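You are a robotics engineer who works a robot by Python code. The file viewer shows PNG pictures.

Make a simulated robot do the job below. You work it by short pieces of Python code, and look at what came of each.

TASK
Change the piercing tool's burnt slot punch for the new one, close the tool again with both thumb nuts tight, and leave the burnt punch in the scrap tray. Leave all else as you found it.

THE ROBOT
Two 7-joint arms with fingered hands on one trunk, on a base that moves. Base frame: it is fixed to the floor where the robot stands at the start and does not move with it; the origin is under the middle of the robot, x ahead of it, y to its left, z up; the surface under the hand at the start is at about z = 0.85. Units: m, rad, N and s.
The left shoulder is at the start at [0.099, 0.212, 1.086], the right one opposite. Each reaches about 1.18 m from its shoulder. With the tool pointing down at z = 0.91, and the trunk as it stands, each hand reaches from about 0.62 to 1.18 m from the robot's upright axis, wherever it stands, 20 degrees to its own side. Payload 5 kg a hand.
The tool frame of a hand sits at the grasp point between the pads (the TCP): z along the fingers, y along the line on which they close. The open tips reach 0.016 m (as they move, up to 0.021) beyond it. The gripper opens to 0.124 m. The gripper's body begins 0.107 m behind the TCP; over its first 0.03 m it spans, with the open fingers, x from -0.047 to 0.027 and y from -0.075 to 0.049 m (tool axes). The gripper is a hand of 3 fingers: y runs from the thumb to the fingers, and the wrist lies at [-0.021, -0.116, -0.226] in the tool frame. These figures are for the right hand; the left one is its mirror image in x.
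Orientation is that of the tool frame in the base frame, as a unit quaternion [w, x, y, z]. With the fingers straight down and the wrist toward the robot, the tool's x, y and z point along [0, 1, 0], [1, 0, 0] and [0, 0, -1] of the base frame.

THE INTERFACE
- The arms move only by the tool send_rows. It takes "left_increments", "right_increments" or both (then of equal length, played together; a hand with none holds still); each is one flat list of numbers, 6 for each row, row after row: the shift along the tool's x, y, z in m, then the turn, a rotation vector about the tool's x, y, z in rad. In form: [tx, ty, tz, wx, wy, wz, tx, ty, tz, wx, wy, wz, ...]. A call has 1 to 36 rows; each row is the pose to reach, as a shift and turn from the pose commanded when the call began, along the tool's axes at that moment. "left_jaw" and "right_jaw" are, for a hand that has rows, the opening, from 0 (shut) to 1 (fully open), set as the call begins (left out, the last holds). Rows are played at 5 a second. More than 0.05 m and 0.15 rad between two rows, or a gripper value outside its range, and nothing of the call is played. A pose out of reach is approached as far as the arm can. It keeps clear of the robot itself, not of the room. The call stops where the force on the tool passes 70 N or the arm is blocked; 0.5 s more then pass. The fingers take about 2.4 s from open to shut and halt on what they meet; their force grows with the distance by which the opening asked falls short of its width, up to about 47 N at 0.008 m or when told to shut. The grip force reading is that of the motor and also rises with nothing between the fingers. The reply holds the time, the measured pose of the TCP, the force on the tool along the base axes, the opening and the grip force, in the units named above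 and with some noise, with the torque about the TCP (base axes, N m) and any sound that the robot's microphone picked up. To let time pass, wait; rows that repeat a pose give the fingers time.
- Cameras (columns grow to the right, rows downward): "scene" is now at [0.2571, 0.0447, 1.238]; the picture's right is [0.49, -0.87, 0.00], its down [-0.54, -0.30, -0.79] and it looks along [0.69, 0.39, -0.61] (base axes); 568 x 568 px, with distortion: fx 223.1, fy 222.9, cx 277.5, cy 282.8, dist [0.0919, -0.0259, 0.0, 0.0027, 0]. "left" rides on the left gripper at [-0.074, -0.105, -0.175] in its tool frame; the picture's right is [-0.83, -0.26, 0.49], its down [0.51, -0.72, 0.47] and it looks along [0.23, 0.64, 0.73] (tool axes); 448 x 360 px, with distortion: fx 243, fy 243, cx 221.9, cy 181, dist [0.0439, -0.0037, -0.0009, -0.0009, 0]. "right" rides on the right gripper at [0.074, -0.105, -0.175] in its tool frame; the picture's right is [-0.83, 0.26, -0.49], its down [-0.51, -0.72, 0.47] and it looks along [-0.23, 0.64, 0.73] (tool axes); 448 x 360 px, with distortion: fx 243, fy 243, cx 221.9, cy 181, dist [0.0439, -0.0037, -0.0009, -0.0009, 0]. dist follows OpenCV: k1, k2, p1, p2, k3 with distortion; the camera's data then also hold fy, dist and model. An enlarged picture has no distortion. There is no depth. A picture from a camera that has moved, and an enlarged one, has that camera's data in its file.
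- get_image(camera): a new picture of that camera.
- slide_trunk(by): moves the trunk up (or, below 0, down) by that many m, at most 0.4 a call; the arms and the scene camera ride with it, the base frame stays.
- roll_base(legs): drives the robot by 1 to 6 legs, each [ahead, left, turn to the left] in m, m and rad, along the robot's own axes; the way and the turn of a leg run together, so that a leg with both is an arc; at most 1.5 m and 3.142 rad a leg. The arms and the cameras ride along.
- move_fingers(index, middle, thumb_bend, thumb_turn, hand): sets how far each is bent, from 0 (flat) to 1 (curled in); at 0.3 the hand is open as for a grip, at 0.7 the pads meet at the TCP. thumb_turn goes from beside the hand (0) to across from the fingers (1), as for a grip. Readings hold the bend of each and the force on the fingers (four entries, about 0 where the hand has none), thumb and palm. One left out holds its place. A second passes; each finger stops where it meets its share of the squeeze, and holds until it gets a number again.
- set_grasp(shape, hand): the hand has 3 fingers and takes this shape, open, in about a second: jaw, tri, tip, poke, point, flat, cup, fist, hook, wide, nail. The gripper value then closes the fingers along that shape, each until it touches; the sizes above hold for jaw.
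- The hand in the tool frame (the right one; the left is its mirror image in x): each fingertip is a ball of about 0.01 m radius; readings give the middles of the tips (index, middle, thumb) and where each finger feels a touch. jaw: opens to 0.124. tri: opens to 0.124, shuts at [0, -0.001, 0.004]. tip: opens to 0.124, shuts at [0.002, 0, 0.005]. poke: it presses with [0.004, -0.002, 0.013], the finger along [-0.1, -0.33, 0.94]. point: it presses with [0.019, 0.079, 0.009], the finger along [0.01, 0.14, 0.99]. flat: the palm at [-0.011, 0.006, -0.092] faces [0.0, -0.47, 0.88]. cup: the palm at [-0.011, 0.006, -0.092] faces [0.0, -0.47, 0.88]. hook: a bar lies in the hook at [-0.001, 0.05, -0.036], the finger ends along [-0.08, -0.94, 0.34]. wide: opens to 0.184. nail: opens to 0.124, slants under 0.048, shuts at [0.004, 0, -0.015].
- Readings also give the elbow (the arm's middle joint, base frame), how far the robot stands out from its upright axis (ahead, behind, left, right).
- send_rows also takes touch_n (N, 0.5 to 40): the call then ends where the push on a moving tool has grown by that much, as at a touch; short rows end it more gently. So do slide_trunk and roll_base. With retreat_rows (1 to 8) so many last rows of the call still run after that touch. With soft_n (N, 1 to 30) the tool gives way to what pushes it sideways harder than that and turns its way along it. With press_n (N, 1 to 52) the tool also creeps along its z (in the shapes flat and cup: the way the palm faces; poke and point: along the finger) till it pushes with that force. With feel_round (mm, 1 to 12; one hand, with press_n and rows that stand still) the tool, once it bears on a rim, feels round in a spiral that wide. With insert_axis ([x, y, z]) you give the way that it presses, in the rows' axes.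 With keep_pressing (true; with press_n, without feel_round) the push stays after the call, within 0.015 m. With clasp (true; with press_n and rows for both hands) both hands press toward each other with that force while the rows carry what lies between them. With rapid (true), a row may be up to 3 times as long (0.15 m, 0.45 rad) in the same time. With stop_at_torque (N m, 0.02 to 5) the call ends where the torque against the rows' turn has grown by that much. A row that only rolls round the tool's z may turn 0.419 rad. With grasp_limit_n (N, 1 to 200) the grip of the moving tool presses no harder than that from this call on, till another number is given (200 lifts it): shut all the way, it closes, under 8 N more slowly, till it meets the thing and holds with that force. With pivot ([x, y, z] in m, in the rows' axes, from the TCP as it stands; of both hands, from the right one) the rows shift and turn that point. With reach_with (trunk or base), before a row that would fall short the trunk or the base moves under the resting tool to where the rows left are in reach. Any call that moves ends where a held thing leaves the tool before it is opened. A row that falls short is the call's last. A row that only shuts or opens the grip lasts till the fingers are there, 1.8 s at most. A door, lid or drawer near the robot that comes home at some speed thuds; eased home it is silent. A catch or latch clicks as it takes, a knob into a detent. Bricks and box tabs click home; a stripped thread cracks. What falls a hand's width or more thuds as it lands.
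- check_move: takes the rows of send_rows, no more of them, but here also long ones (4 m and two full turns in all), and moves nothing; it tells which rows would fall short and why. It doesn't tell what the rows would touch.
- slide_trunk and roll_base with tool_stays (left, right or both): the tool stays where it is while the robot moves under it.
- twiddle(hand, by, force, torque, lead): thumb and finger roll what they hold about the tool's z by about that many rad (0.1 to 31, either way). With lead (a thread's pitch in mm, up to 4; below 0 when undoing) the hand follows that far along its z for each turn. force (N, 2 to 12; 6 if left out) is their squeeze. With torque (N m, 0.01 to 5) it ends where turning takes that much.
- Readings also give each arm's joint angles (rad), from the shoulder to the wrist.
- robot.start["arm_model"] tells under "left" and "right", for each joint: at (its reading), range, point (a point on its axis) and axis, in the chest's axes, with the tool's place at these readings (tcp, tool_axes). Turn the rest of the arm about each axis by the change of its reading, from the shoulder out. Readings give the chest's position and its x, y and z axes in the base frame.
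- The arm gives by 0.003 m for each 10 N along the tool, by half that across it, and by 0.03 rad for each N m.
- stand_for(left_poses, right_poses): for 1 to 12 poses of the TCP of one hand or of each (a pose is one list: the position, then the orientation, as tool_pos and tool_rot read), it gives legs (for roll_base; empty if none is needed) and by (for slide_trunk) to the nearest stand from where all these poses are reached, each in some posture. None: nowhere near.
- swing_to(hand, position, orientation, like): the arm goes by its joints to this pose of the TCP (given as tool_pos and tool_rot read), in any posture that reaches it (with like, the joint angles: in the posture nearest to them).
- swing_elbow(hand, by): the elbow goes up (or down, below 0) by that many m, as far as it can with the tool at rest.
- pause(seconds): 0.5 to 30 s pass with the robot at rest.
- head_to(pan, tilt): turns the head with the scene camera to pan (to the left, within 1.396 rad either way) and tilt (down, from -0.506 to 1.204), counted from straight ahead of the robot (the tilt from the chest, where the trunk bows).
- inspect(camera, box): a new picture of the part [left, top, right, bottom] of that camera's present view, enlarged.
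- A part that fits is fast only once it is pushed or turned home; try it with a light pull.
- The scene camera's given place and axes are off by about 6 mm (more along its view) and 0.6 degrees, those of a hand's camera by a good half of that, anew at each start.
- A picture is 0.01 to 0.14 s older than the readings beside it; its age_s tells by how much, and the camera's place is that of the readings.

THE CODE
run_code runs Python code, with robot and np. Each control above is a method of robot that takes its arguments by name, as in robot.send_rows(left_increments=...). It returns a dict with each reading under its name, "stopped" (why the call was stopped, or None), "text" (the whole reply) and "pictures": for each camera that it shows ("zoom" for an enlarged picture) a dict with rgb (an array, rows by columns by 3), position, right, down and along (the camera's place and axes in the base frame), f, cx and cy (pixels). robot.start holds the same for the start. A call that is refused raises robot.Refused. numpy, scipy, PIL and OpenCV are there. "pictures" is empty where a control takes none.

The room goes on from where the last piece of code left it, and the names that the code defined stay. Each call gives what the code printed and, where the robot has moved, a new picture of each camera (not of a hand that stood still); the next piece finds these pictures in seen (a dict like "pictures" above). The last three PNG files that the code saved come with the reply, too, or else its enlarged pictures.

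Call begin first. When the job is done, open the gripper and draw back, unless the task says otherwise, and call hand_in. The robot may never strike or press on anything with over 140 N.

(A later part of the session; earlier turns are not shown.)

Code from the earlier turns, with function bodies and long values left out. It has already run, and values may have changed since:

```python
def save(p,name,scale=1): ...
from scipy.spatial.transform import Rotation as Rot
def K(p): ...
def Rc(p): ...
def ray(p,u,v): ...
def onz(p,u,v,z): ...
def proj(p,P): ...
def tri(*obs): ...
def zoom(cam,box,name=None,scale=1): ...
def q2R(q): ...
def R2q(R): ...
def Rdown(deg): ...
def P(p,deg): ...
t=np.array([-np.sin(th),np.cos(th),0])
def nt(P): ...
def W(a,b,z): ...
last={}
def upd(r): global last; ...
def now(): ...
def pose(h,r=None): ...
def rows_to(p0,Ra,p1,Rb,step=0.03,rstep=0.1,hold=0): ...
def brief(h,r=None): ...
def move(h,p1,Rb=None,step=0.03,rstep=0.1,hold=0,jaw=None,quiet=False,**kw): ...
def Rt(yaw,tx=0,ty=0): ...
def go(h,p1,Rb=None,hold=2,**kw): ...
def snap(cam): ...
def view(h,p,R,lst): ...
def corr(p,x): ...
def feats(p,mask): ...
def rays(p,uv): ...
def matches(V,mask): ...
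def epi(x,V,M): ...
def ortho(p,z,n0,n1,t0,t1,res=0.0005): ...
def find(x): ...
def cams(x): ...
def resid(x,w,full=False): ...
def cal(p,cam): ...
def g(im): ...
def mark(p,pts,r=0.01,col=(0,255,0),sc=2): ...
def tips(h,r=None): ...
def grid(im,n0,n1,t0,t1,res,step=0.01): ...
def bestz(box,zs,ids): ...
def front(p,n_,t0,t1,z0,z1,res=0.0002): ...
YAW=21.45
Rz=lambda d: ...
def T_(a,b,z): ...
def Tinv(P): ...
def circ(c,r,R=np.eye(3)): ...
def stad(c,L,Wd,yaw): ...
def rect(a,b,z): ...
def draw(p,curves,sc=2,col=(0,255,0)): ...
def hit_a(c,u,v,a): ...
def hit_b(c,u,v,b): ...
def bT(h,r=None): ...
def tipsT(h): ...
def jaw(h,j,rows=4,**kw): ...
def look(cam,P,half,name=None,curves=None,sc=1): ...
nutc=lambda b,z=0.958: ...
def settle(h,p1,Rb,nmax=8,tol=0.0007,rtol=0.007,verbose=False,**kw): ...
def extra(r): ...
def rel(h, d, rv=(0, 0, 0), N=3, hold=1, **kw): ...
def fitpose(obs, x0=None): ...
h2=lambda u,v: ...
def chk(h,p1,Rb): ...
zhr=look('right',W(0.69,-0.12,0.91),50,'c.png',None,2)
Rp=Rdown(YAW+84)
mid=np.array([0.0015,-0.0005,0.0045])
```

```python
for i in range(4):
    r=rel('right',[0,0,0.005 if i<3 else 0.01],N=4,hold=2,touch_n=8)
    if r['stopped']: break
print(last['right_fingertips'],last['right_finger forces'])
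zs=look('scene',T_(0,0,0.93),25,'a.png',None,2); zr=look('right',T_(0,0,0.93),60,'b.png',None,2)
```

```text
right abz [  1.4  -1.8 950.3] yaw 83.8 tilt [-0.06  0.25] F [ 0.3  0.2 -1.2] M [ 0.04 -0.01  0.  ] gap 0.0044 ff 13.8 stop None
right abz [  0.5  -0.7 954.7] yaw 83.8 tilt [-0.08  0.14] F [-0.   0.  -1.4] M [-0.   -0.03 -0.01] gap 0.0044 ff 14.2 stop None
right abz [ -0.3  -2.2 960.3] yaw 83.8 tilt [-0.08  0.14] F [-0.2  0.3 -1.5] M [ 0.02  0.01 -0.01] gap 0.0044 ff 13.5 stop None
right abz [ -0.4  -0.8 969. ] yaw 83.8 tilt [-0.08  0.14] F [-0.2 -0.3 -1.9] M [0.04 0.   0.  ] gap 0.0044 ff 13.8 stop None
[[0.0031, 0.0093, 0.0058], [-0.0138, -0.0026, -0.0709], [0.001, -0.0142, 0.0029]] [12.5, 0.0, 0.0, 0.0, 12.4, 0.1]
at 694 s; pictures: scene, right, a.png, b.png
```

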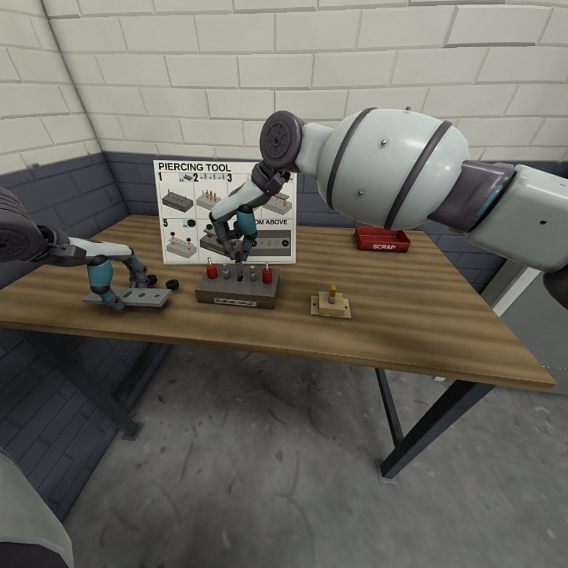

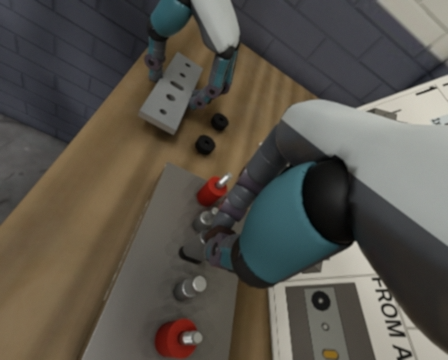

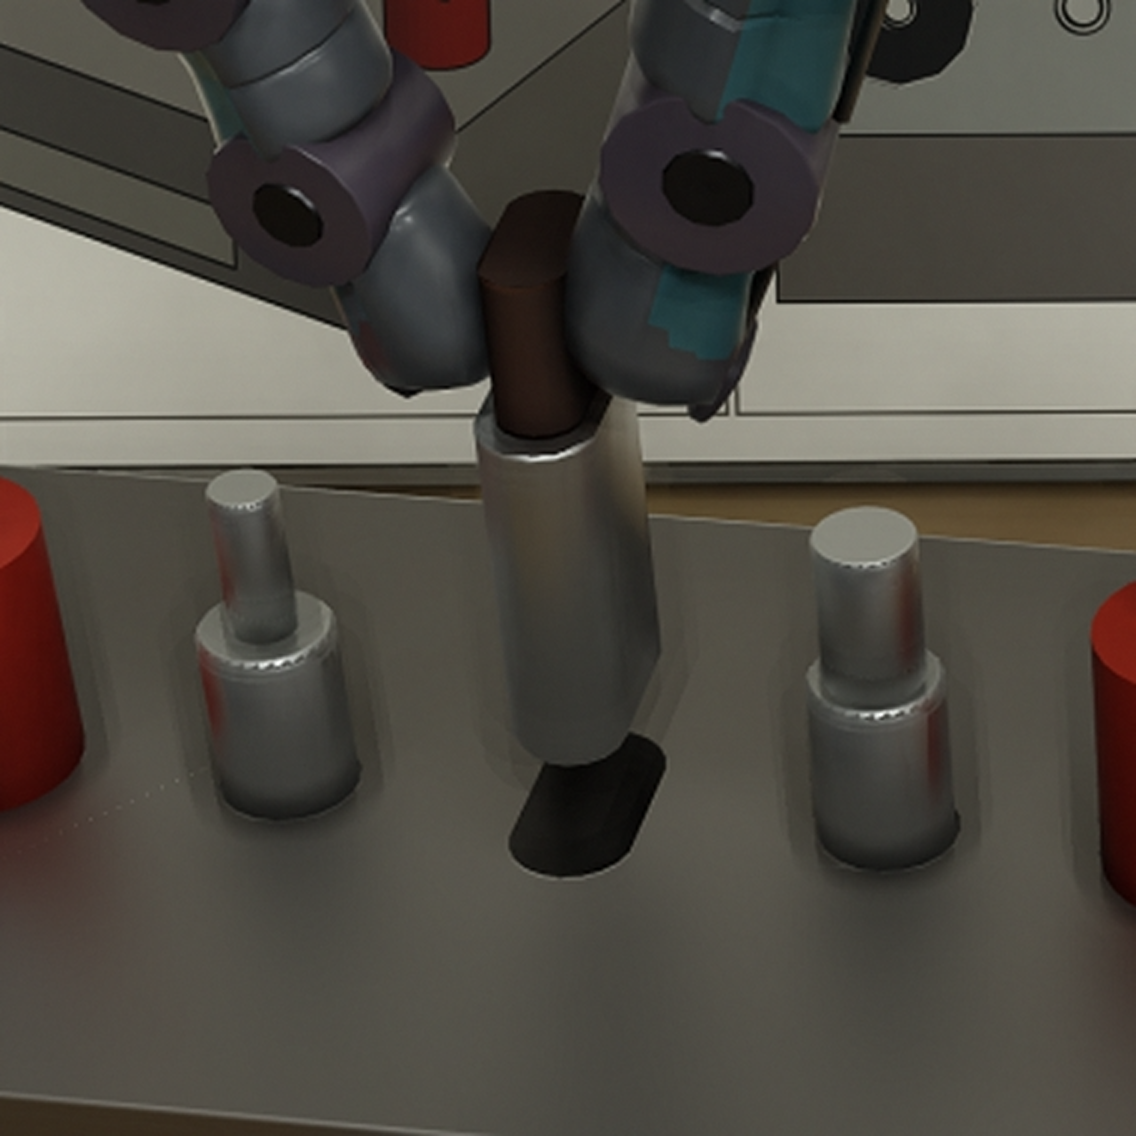

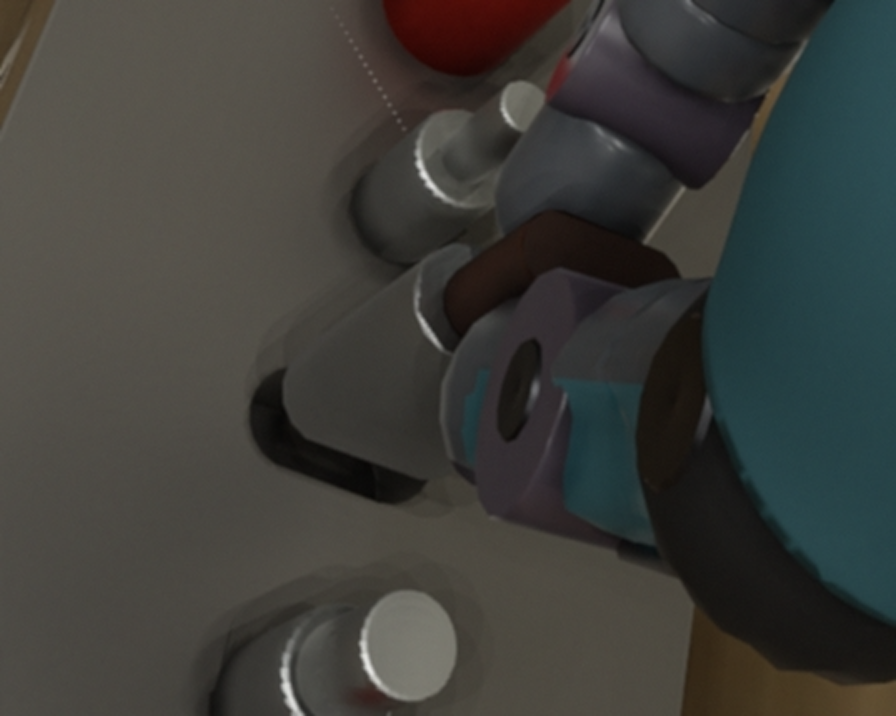

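```python
refO=dict(pose=pose('right'),zs=zs,zr=zr,tips=last['right_fingertips'])
r=go('right',T_(0,0,1.035),step=0.01,quiet=True); bT('right')
r=go('right',W(0.72,-0.2,1.035),Rdown(YAW+45),step=0.02,quiet=True); bT('right'); extra(r)
now(); zt=look('scene',W(1.0,-0.31,0.87),36,'a.png',None,2); ztr=look('right',W(1.0,-0.31,0.87),70,'b.png',None,2)
zs1=look('scene',T_(0,0,0.91),22,'c.png',[stad(T_(0,0,0.8955),0.028,0.016,YAW)],2)
```

```text
right abz [   0.1   -0.2 1036.5] yaw 83.8 tilt [-0.08  0.14] F [ 0.  -0.3 -1.1] M [-0.01  0.    0.01] gap 0.0044 ff 13.9 stop None
right abz [  14.2 -316.5 1034.7] yaw 45.2 tilt [-0.1   0.06] F [-0.   0.3 -1.5] M [ 0.02 -0.02  0.04] gap 0.0047 ff 14.1 stop None
at 701 s; pictures: scene, right, a.png, b.png, c.png
```

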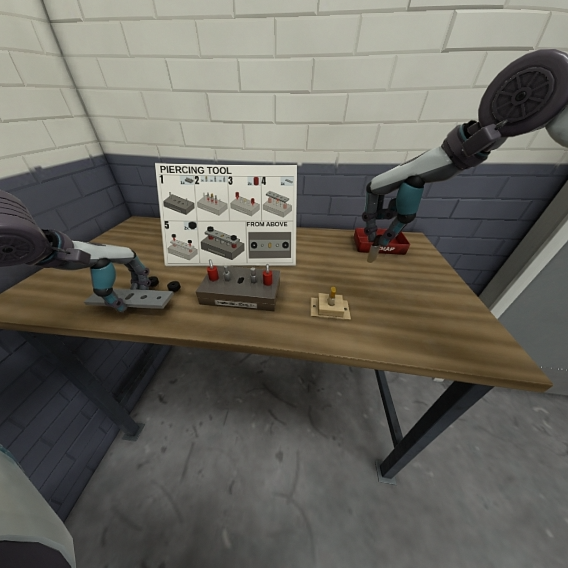

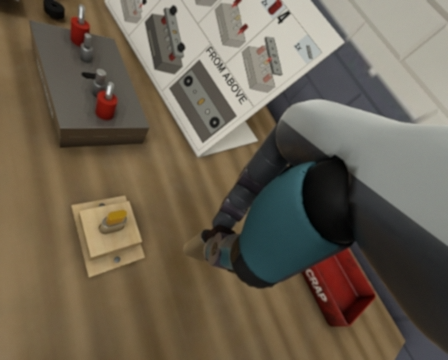

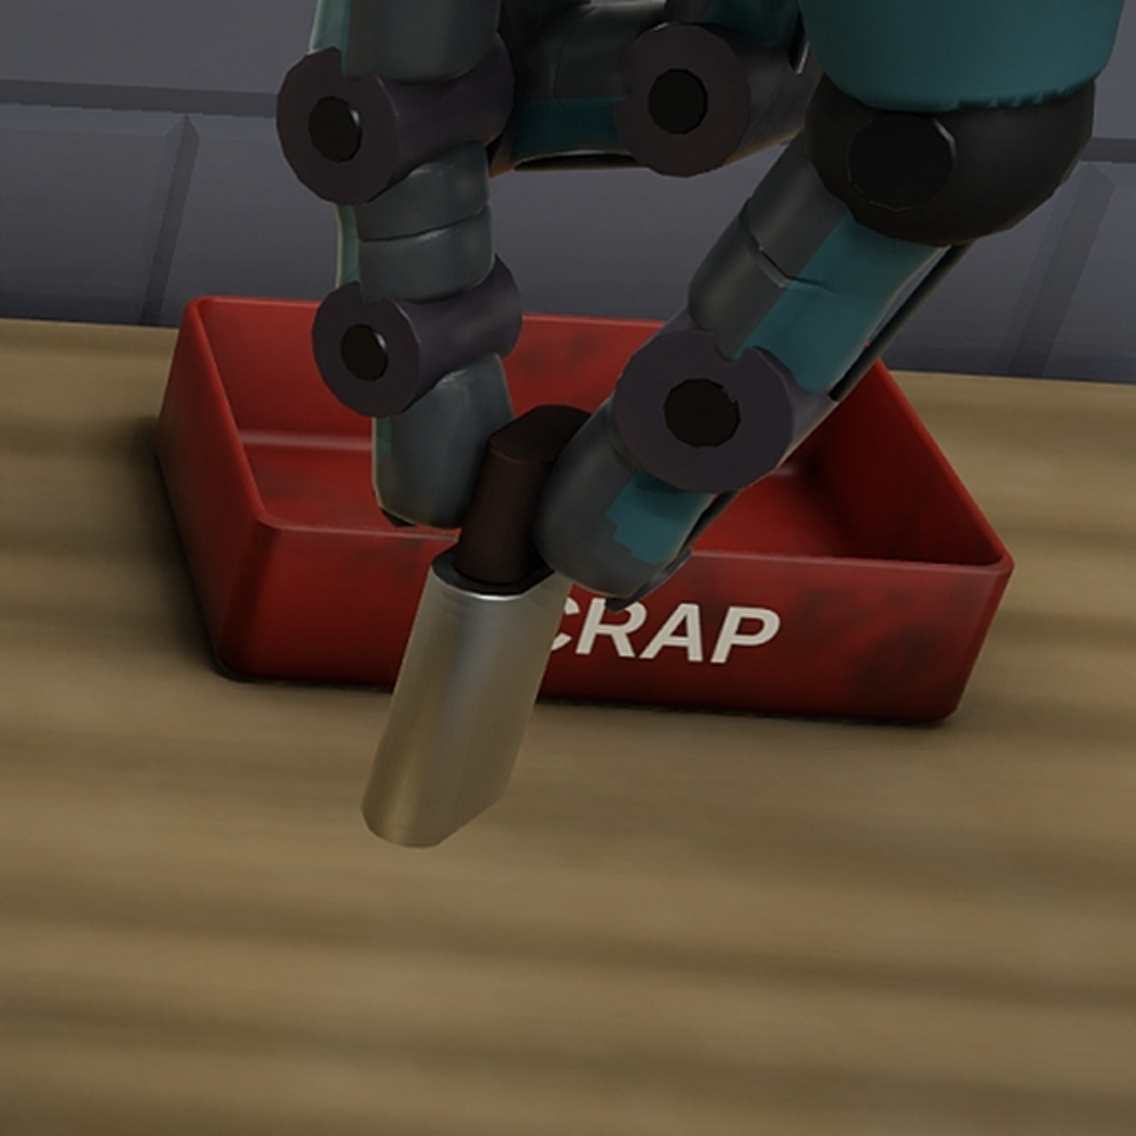

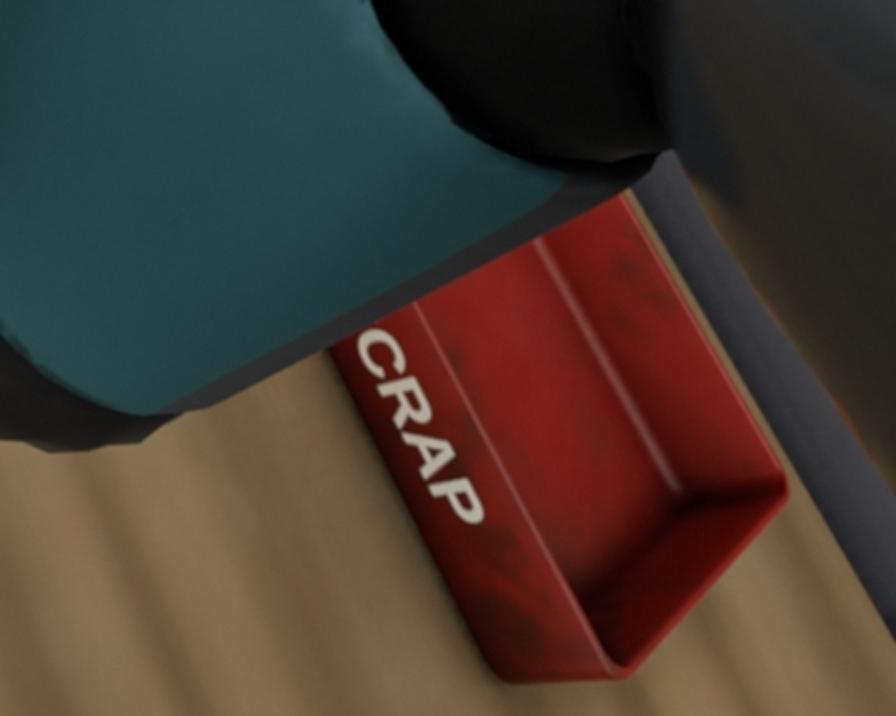

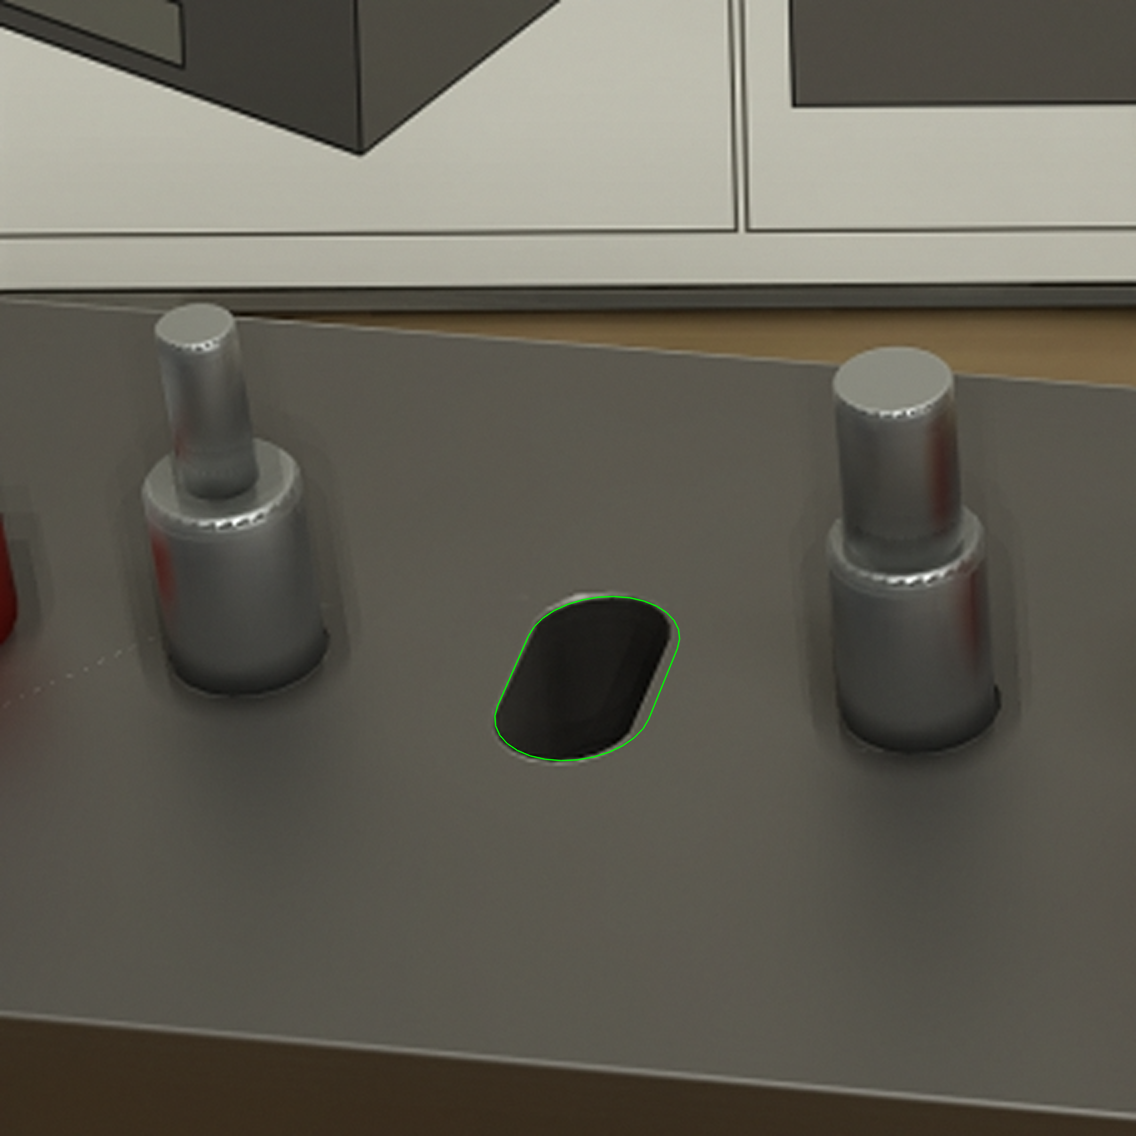

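```python
FR=tri((zt,*h2(1012,566)),(ztr,*h2(622,676))); print(nt(FR[0]),FR[1]); zr_=FR[0][2]
for uv in [(262,522),(1012,566),(195,297)]: print(nt(onz(zt,*h2(*uv),zr_)))
print(nt(onz(ztr,*h2(790,490),zr_)),nt(onz(zt,*h2(225,677),0.851)),nt(onz(zt,*h2(950,720),0.851)))
def Rlean(yaw,lean): return Rot.from_rotvec(-np.radians(lean)*t).as_matrix()@Rdown(yaw)
for yaw in (YAW,YAW+45,YAW+90):
    for lean in (0,20,35,50):
        Rb=Rlean(yaw,lean); tip=W(1.04,-0.31,0.862); p1=tip-0.058*Rb[:,2]
        p0,Ra=pose('right'); s=robot.check_move(right_increments=rows_to(p0,Ra,p1,Rb,0.04,0.12))['text'].split('\n')[0]
        print(round(yaw),lean,nt(p1),s[:150])
```

```text
[ 0.9781 -0.3882  0.8903] [0.0006 0.0006]
[ 0.9755 -0.2318  0.8903]
[ 0.9785 -0.3877  0.8903]
[ 1.0903 -0.2324  0.8903]
[ 1.0885 -0.3873  0.8903] [ 0.9766 -0.2327  0.851 ] [ 0.9805 -0.3888  0.851 ]
21 0 [ 1.04 -0.31  0.92] every row is in reach
21 20 [ 1.0202 -0.31    0.9165] every row is in reach
21 35 [ 1.0067 -0.31    0.9095] every row is in reach
21 50 [ 0.9956 -0.31    0.8993] every row is in reach
66 0 [ 1.04 -0.31  0.92] right hand would fall short: row 8, 9 (row 8: the arm is stretched; short by 0.02 m and 0.0 rad; no clear posture reaches the last pose from here; it 
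66 20 [ 1.0202 -0.31    0.9165] every row is in reach
66 35 [ 1.0067 -0.31    0.9095] every row is in reach
66 50 [ 0.9956 -0.31    0.8993] every row is in reach
111 0 [ 1.04 -0.31  0.92] right hand would fall short: row 6, 7, 8, 9 (row 6: the arm is stretched; short by 0.007 m and 0.017 rad; no clear posture reaches the last pose from 
111 20 [ 1.0202 -0.31    0.9165] right hand would fall short: row 8, 9 (row 8: the arm is stretched; short by 0.013 m and 0.035 rad; no clear posture reaches the last pose from here; 
111 35 [ 1.0067 -0.31    0.9095] every row is in reach
111 50 [ 0.9956 -0.31    0.8993] every row is in reach
at 701 s; pictures: scene
```

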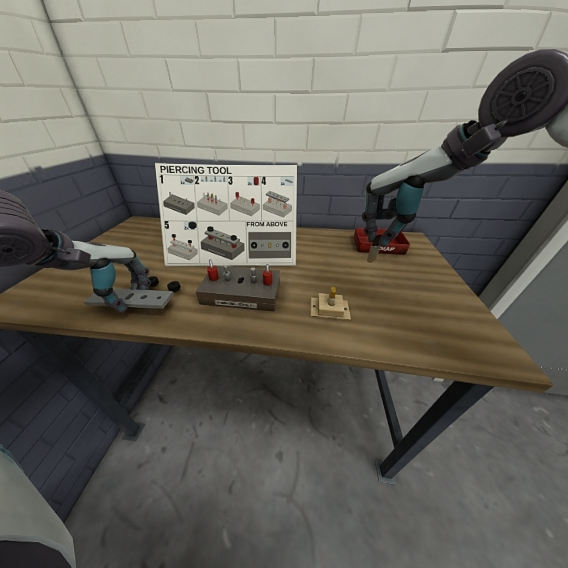

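```python
Rb=Rlean(YAW,25); p1=W(1.06,-0.31,0.858)-0.058*Rb[:,2]
r=go('right',p1+[0,0,0.08],Rb,step=0.02,rstep=0.07,quiet=True); brief('right'); extra(r); print(nt(r['right_elbow']))
r=go('right',p1+[0,0,0.02],Rb,step=0.008,touch_n=3,quiet=True); brief('right'); extra(r)
if not r['stopped']:
    r=go('right',p1+[0,0,-0.008],Rb,step=0.0015,hold=0,touch_n=2.5,quiet=True); now(); brief('right'); extra(r)
zt=look('scene',W(1.03,-0.31,0.89),36,'a.png',None,1); ztr=look('right',pose('right')[0],120,'b.png',None,2); bT('left')
```

```text
right t=706 ntz [ 1.0366 -0.3113  0.992 ] yaw 21.3 tilt [24.35 -0.03] F [0.55, 0.24, -1.27] M [-0.04, -0.02, -0.01] gap 0.0048 ff 14.7 stop None
[ 0.4188 -0.4861  1.1231]
right t=709 ntz [ 1.0355 -0.3093  0.9318] yaw 21.3 tilt [24.35 -0.03] F [0.23, 0.18, -1.22] M [-0.04, 0.01, 0.0] gap 0.0047 ff 14.7 stop None
right t=714 ntz [ 1.0349 -0.3104  0.9084] yaw 21.3 tilt [24.21 -0.  ] F [0.37, -0.61, -1.04] M [0.01, 0.03, 0.0] gap 0.0047 ff 13.9 stop None
  > stopped in row 16 (right hand): the force on the tool changed by as much as was asked; the commanded pose now lies on the row's line, as far along as the tool got
left abz [-90.6 251.2 889.8] yaw -0.4 tilt [-0.26  0.38] F [ 0.1 -0.4 -6.9] M [-0.01  0.   -0.02] gap 0.0414 ff 30.0 stop None
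at 714 s; pictures: scene, right, a.png, b.png
```

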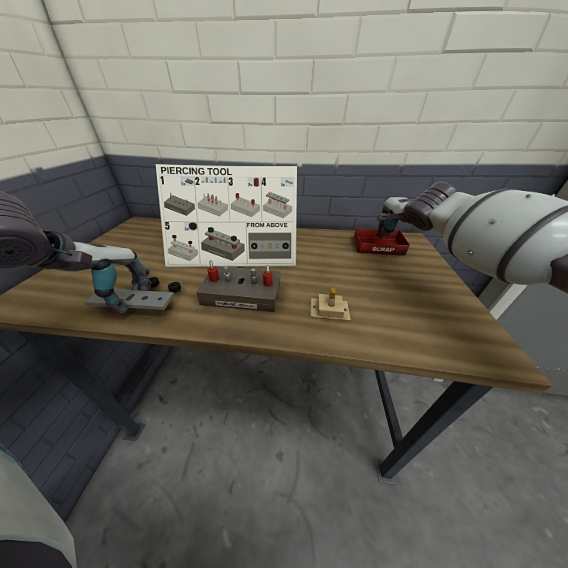

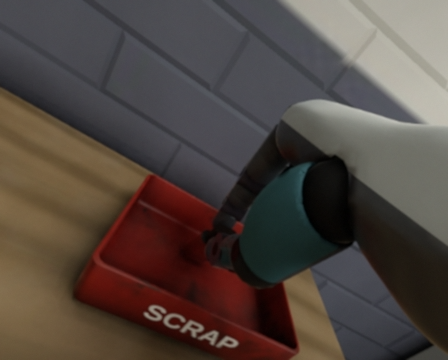

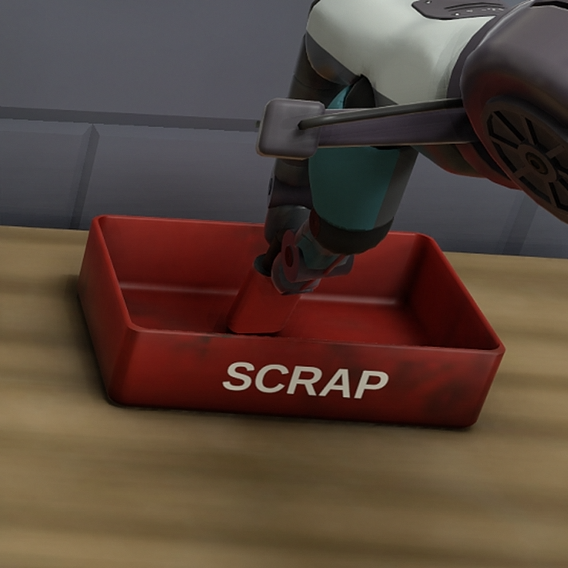

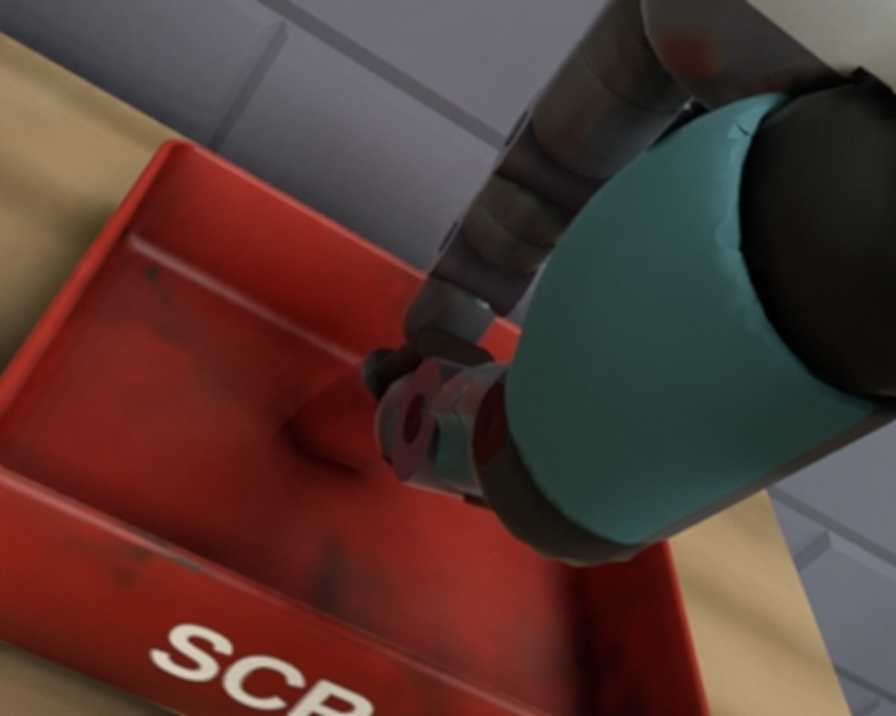

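```python
r=jaw('right',0.33,8)
p0,Ra=pose('right'); r=go('right',p0+W(-0.02,0,0.07),step=0.008,touch_n=5,quiet=True); brief('right'); extra(r)
ztr=look('right',W(1.03,-0.31,0.86),110,'b.png',None,2)
r=go('right',W(0.72,-0.16,1.0),Rdown(YAW+84),step=0.025,quiet=True); bT('right'); extra(r)
now(); zh=look('scene',W(0.69,-0.12,0.89),22,'a.png',None,2); zhr2=look('right',W(0.69,-0.12,0.90),50,'c.png',None,2)
```

```text
right abz [ 328.5 -429.1  907.9] yaw -0.2 tilt [24.39 -0.08] F [-0.  -0.  -0.2] M [ 0.01 -0.01  0.  ] gap 0.0398 ff 0.2 stop None
   tips [[358.0, -428.1, 916.1], [300.1, -440.9, 958.0], [301.8, -429.1, 890.9]] [0.0, 0.0, 0.0, 0.0, 0.3, 0.0]
right t=721 ntz [ 1.0156 -0.3102  0.98  ] yaw 21.2 tilt [24.35 -0.06] F [0.05, -0.16, 0.49] M [-0.01, 0.01, 0.03] gap 0.0392 ff 0.0 stop None
right abz [  13.5 -279.3 1001.3] yaw 84.2 tilt [ 0.06 -0.25] F [-0.4  0.3  0. ] M [ 0.01  0.05 -0.01] gap 0.0392 ff 0.1 stop None
at 726 s; pictures: scene, right, b.png, a.png, c.png
```

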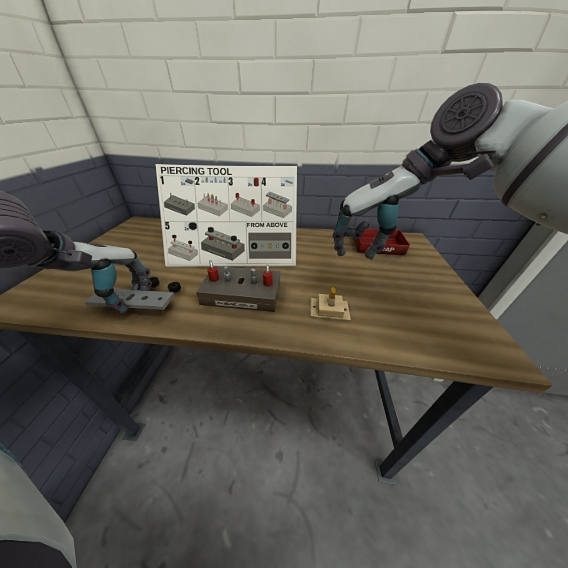

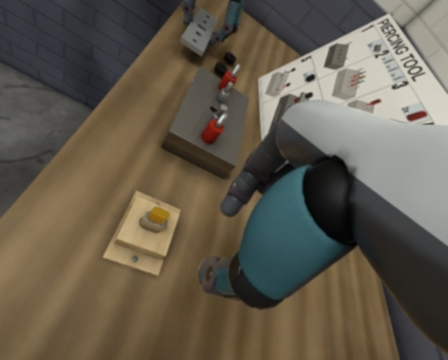

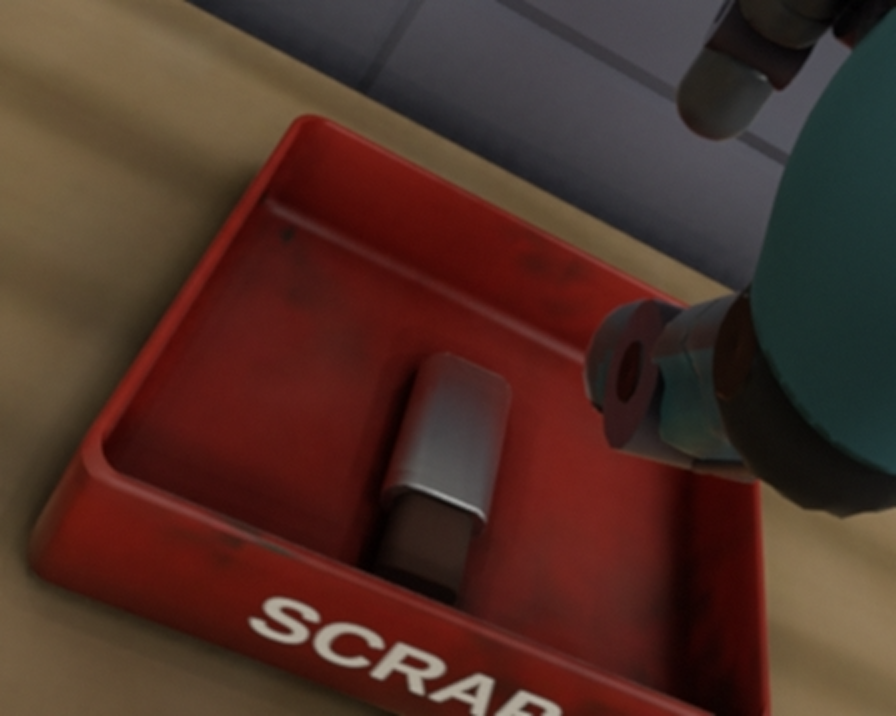

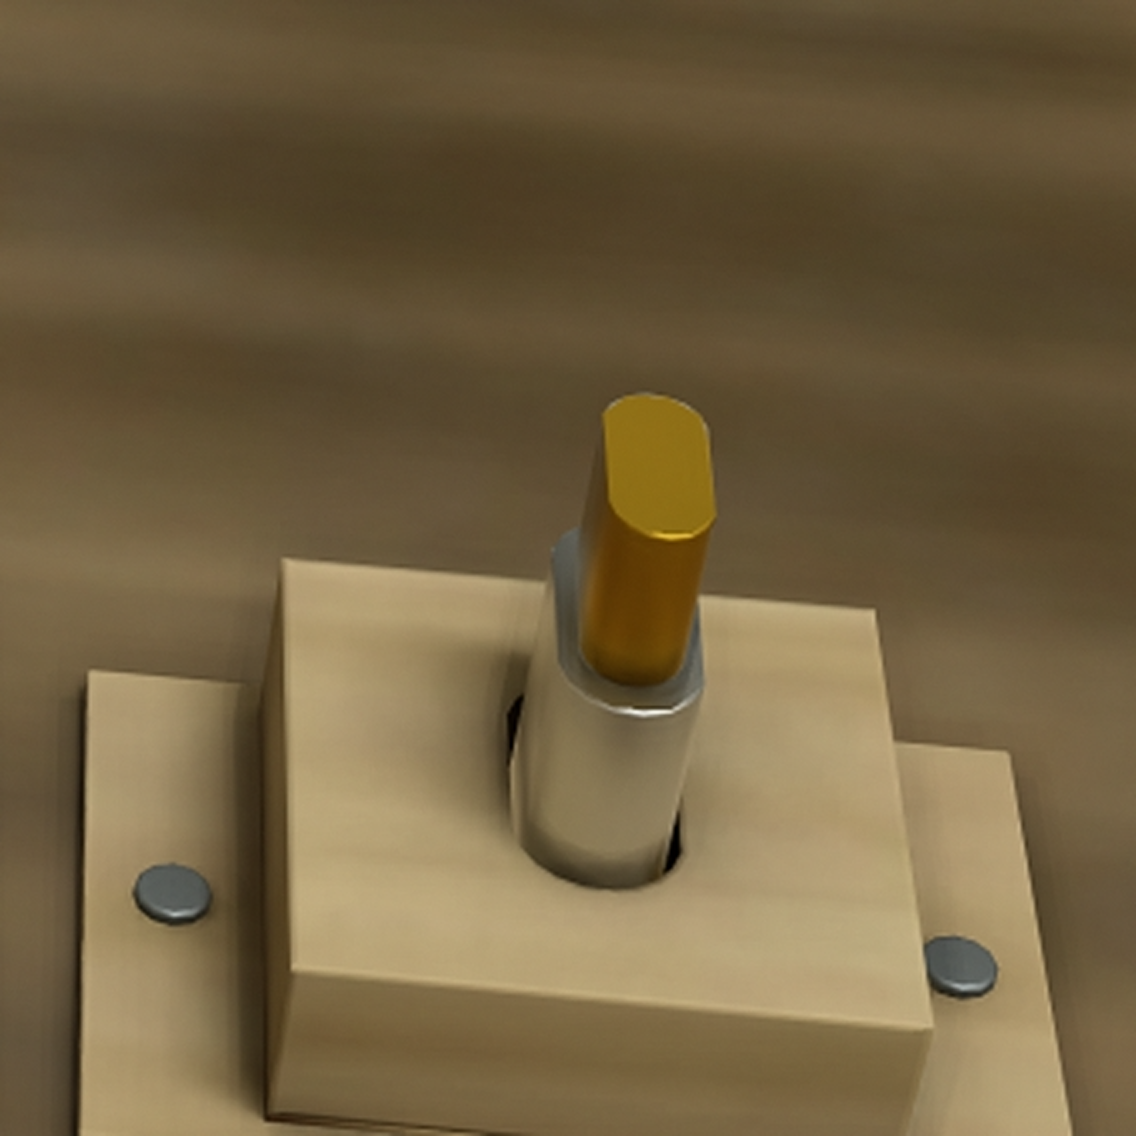

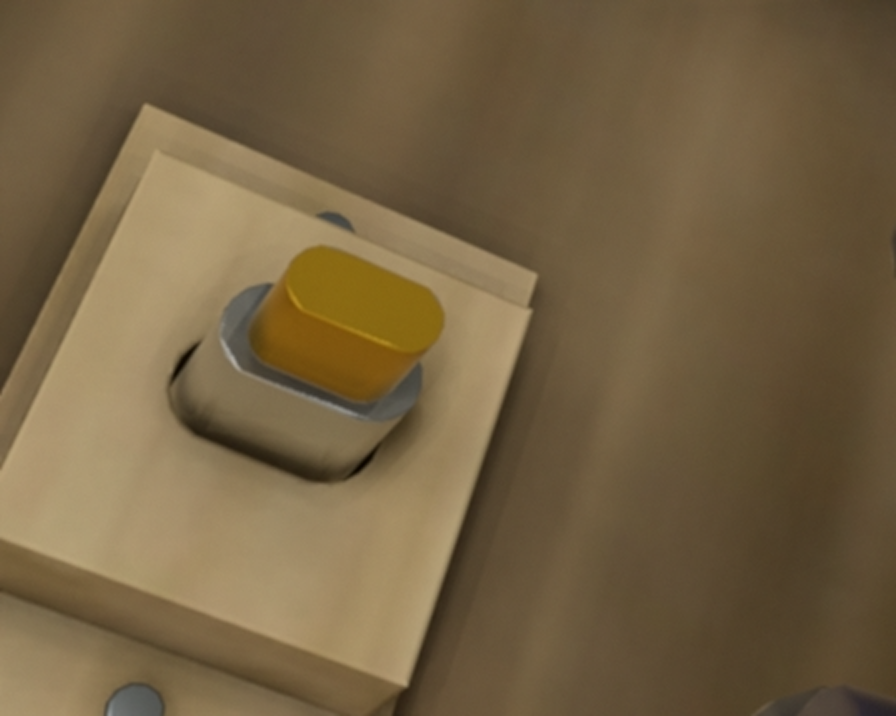

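```python
X,e=tri((zh,*h2(660,467)),(zhr2,*h2(365,299)),(zhr,*h2(344,326))); print(Tinv(X),e)
for zz in (X[2],):
    print([Tinv(onz(p_,*h2(*uv),zz)) for p_,uv in ((zh,(660,467)),(zhr2,(365,299)),(zhr,(344,326)))])
A=[tri((zh,*h2(*a)),(zhr2,*h2(*b)))[0] for a,b in (((283,559),(531,310)),((875,609),(408,686)))]; print([Tinv(a) for a in A]); zb=np.mean([a[2] for a in A])
cs=[Tinv(onz(zh,*h2(*uv),zb)) for uv in ((283,559),(875,609),(931,1028),(294,969))]; print(np.array(cs)); d=cs[0]-cs[1]+cs[3]-cs[2]; hy=np.degrees(np.arctan2(-d[0],d[1])); print('holder yaw',hy)
NP=X.copy()
def punch(top,R): return [stad(top,0.022,0.010,R),stad(top-R[:,2]*0.019,0.027,0.0145,R)]
cur=punch(NP,Rz(YAW+hy))
save(np.hstack([draw(zh,cur,2)[300:1016,200:1000],draw(zhr2,cur,2)[:,:700]]),'a.png')
```

```text
[-0.0304 -0.2399  0.9143] [0.0013 0.0005 0.0009]
[array([-0.029 , -0.2391,  0.9143]), array([-0.0305, -0.2405,  0.9143]), array([-0.0311, -0.2406,  0.9143])]
[array([-0.0001, -0.2097,  0.8735]), array([ 0.0002, -0.2695,  0.8737])]
[[ 0.0008 -0.2091  0.8736]
 [ 0.001  -0.2689  0.8736]
 [-0.0587 -0.2686  0.8736]
 [-0.0588 -0.2094  0.8736]]
holder yaw 0.16286018684072764
at 726 s; pictures: a.png
```

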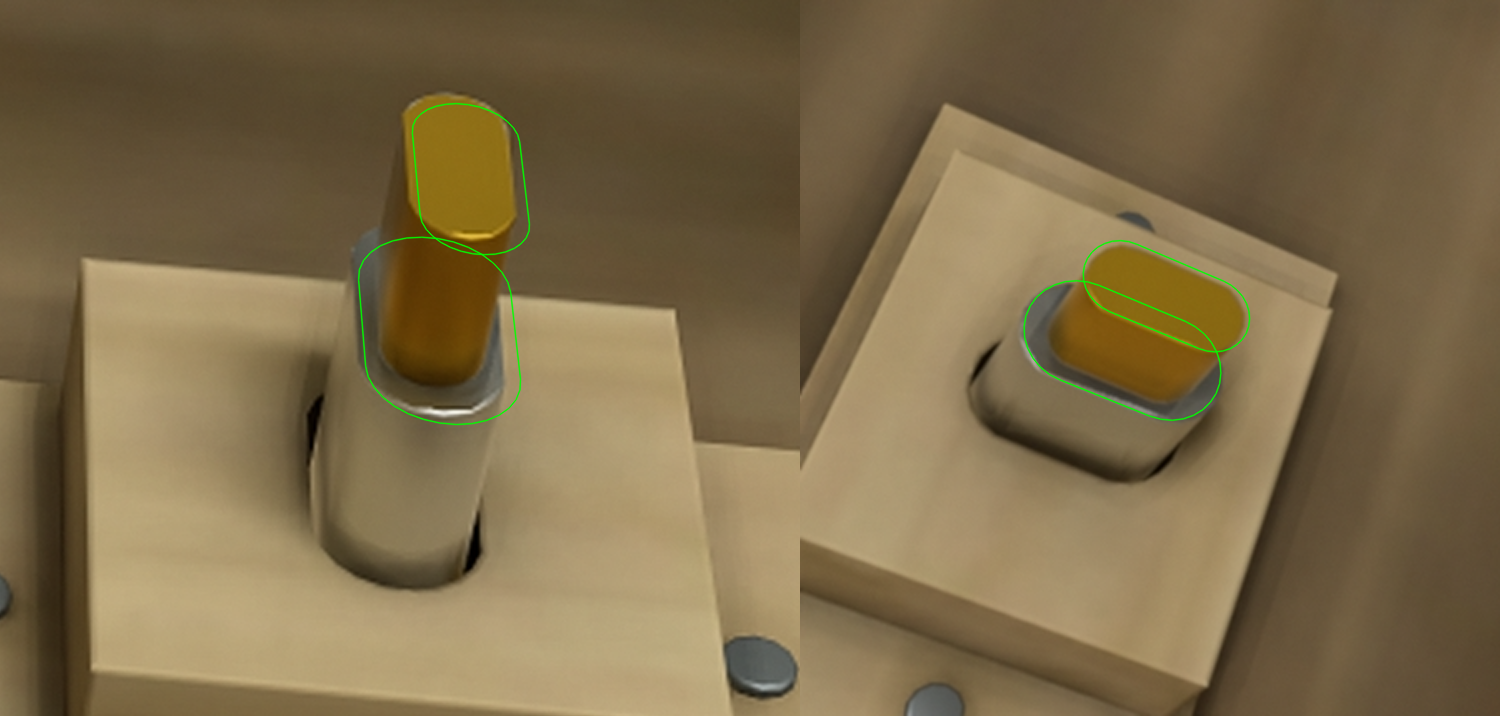

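```python
NP=T_(-0.0302,-0.2399,0.9143)
jaw('right',0.17,6)
r=go('right',NP+[0,0,0.05],Rp,step=0.02,quiet=True)
settle('right',NP+[0,0,0.015]-Rp@mid,Rp,step=0.01,touch_n=3); print(tipsT('right'))
settle('right',NP+[0,0,-0.0062]-Rp@mid,Rp,step=0.004,touch_n=3); print(tipsT('right'),last['right_finger forces'])
zs=look('scene',NP,22,'a.png',None,1); zr=look('right',NP,60,'b.png',punch(NP,Rz(YAW)),2)
```

```text
right abz [  13.7 -279.2 1001.2] yaw 84.2 tilt [-0.05 -0.22] F [0.1 0.  0.1] M [-0.01 -0.01  0.05] gap 0.0211 ff 0.1 stop None
   tips [[13.9, -258.2, 995.6], [25.6, -284.3, 1057.2], [9.9, -301.2, 997.7]] [0.1, 0.0, 0.1, 0.1, 0.0, 0.1]
[5] right abz [ -28.8 -239.5  934.4] yaw 84.2 tilt [ 0.17 -0.28] F [ 0.4 -0.   0.1] M [-0.01 -0.01  0.01] gap 0.021 ff 0.1 stop None
[[-28.6, -218.5, 928.8], [-17.2, -244.6, 990.5], [-32.6, -261.5, 930.9]]
[7] right abz [ -28.6 -238.6  913.6] yaw 84.0 tilt [ 0.22 -0.05] F [0.4 0.  0. ] M [-0.01 -0.02  0.  ] gap 0.021 ff 0.1 stop None
[[-28.3, -217.6, 908.1], [-17.0, -244.0, 969.7], [-32.4, -260.6, 910.0]] [0.0, 0.0, 0.0, 0.1, 0.1, 0.0]
at 751 s; pictures: scene, right, a.png, b.png
```

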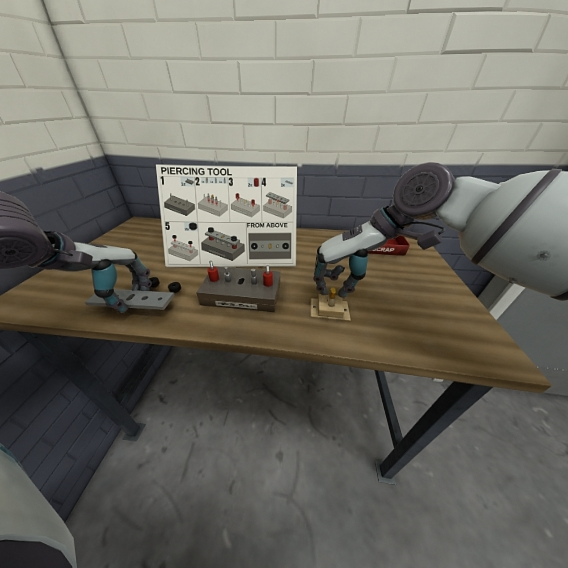

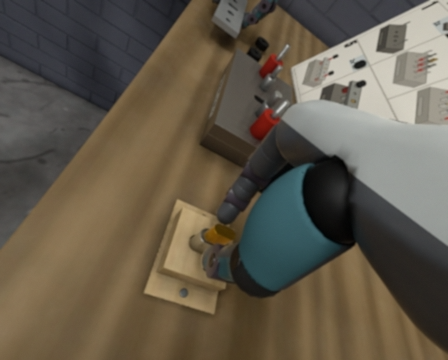

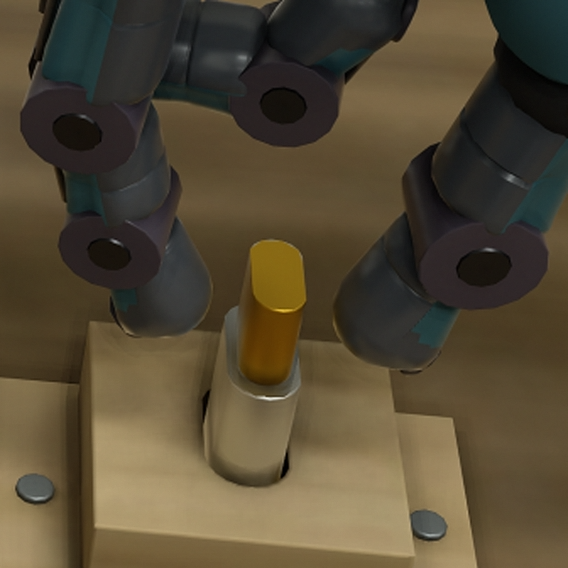

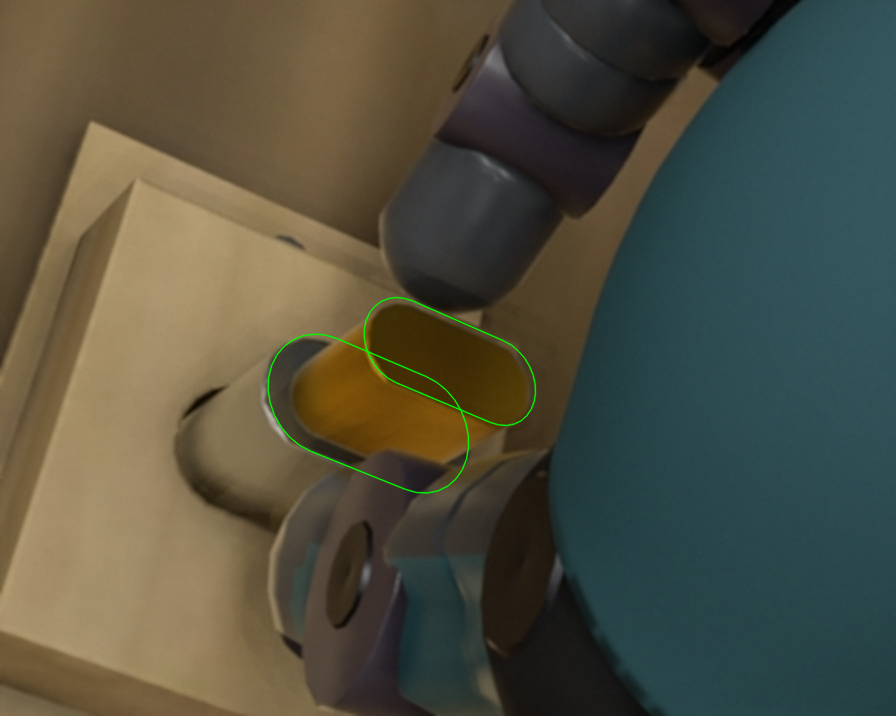

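```python
jaw('right',0.0,8,grasp_limit_n=16); now(); bT('right'); print(last['right_fingertips'],last.get('right_touch'))
gripN=pose('right')
zs=look('scene',NP,22,'c.png',None,1)
for i in range(5):
    r=rel('right',[0,0,0.005 if i<4 else 0.02],N=4,hold=2,touch_n=8)
    if r['stopped']: break
print(last['right_fingertips'],last['right_finger forces'])
zs=look('scene',NP+[0,0,0.01],25,'a.png',None,2); zr=look('right',pose('right')[0]-[0,0,0.02],60,'b.png',None,2)
```

```text
right abz [ -28.5 -238.7  913.1] yaw 84.0 tilt [ 0.22 -0.05] F [0.  0.  0.2] M [ 0.04 -0.01  0.02] gap 0.0049 ff 15.9 stop None
   tips [[-30.7, -227.1, 908.9], [-17.5, -242.1, 983.3], [-30.2, -251.8, 910.8]] [14.8, 0.0, 0.0, 0.0, 14.4, 0.1]
right abz [ -28.5 -238.7  913.1] yaw 84.0 tilt [ 0.22 -0.05] F [-0.1 -0.1 -0.1] M [-0.01 -0.02  0.01] gap 0.0049 ff 15.8 stop None
[[0.0034, 0.0113, 0.0042], [-0.012, -0.0029, -0.0715], [0.0003, -0.0132, 0.0023]] [[0.0022, 0.0053, 0.0051], None, [0.0009, -0.0048, 0.0034]]
right abz [ -28.2 -239.9  916.2] yaw 84.0 tilt [ 0.22 -0.05] F [ 0.2  0.6 -2. ] M [ 0.   -0.02 -0.03] gap 0.0049 ff 15.9 stop None
right abz [ -28.1 -239.5  921.3] yaw 84.0 tilt [ 0.22 -0.05] F [ 0.3  0.5 -1.3] M [0.02 0.02 0.01] gap 0.0041 ff 15.9 stop None
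right abz [ -28.4 -239.3  928.4] yaw 84.0 tilt [ 0.22 -0.05] F [ 0.2 -0.3 -1.4] M [ 0.02  0.02 -0.01] gap 0.0041 ff 15.9 stop None
right abz [ -28.1 -238.9  932.5] yaw 84.0 tilt [ 0.22 -0.05] F [-0.3 -0.4 -1.5] M [ 0.01  0.04 -0.01] gap 0.0041 ff 16.3 stop None
right abz [ -28.4 -239.4  952.6] yaw 84.0 tilt [ 0.22 -0.05] F [-0.3 -0.2 -1.4] M [-0.01  0.01  0.  ] gap 0.0041 ff 15.8 stop None
[[0.0034, 0.0113, 0.0042], [-0.012, -0.0029, -0.0715], [-0.0003, -0.013, 0.0043]] [15.6, 0.1, 0.1, 0.1, 15.7, 0.0]
at 761 s; pictures: scene, right, c.png, a.png, b.png
```

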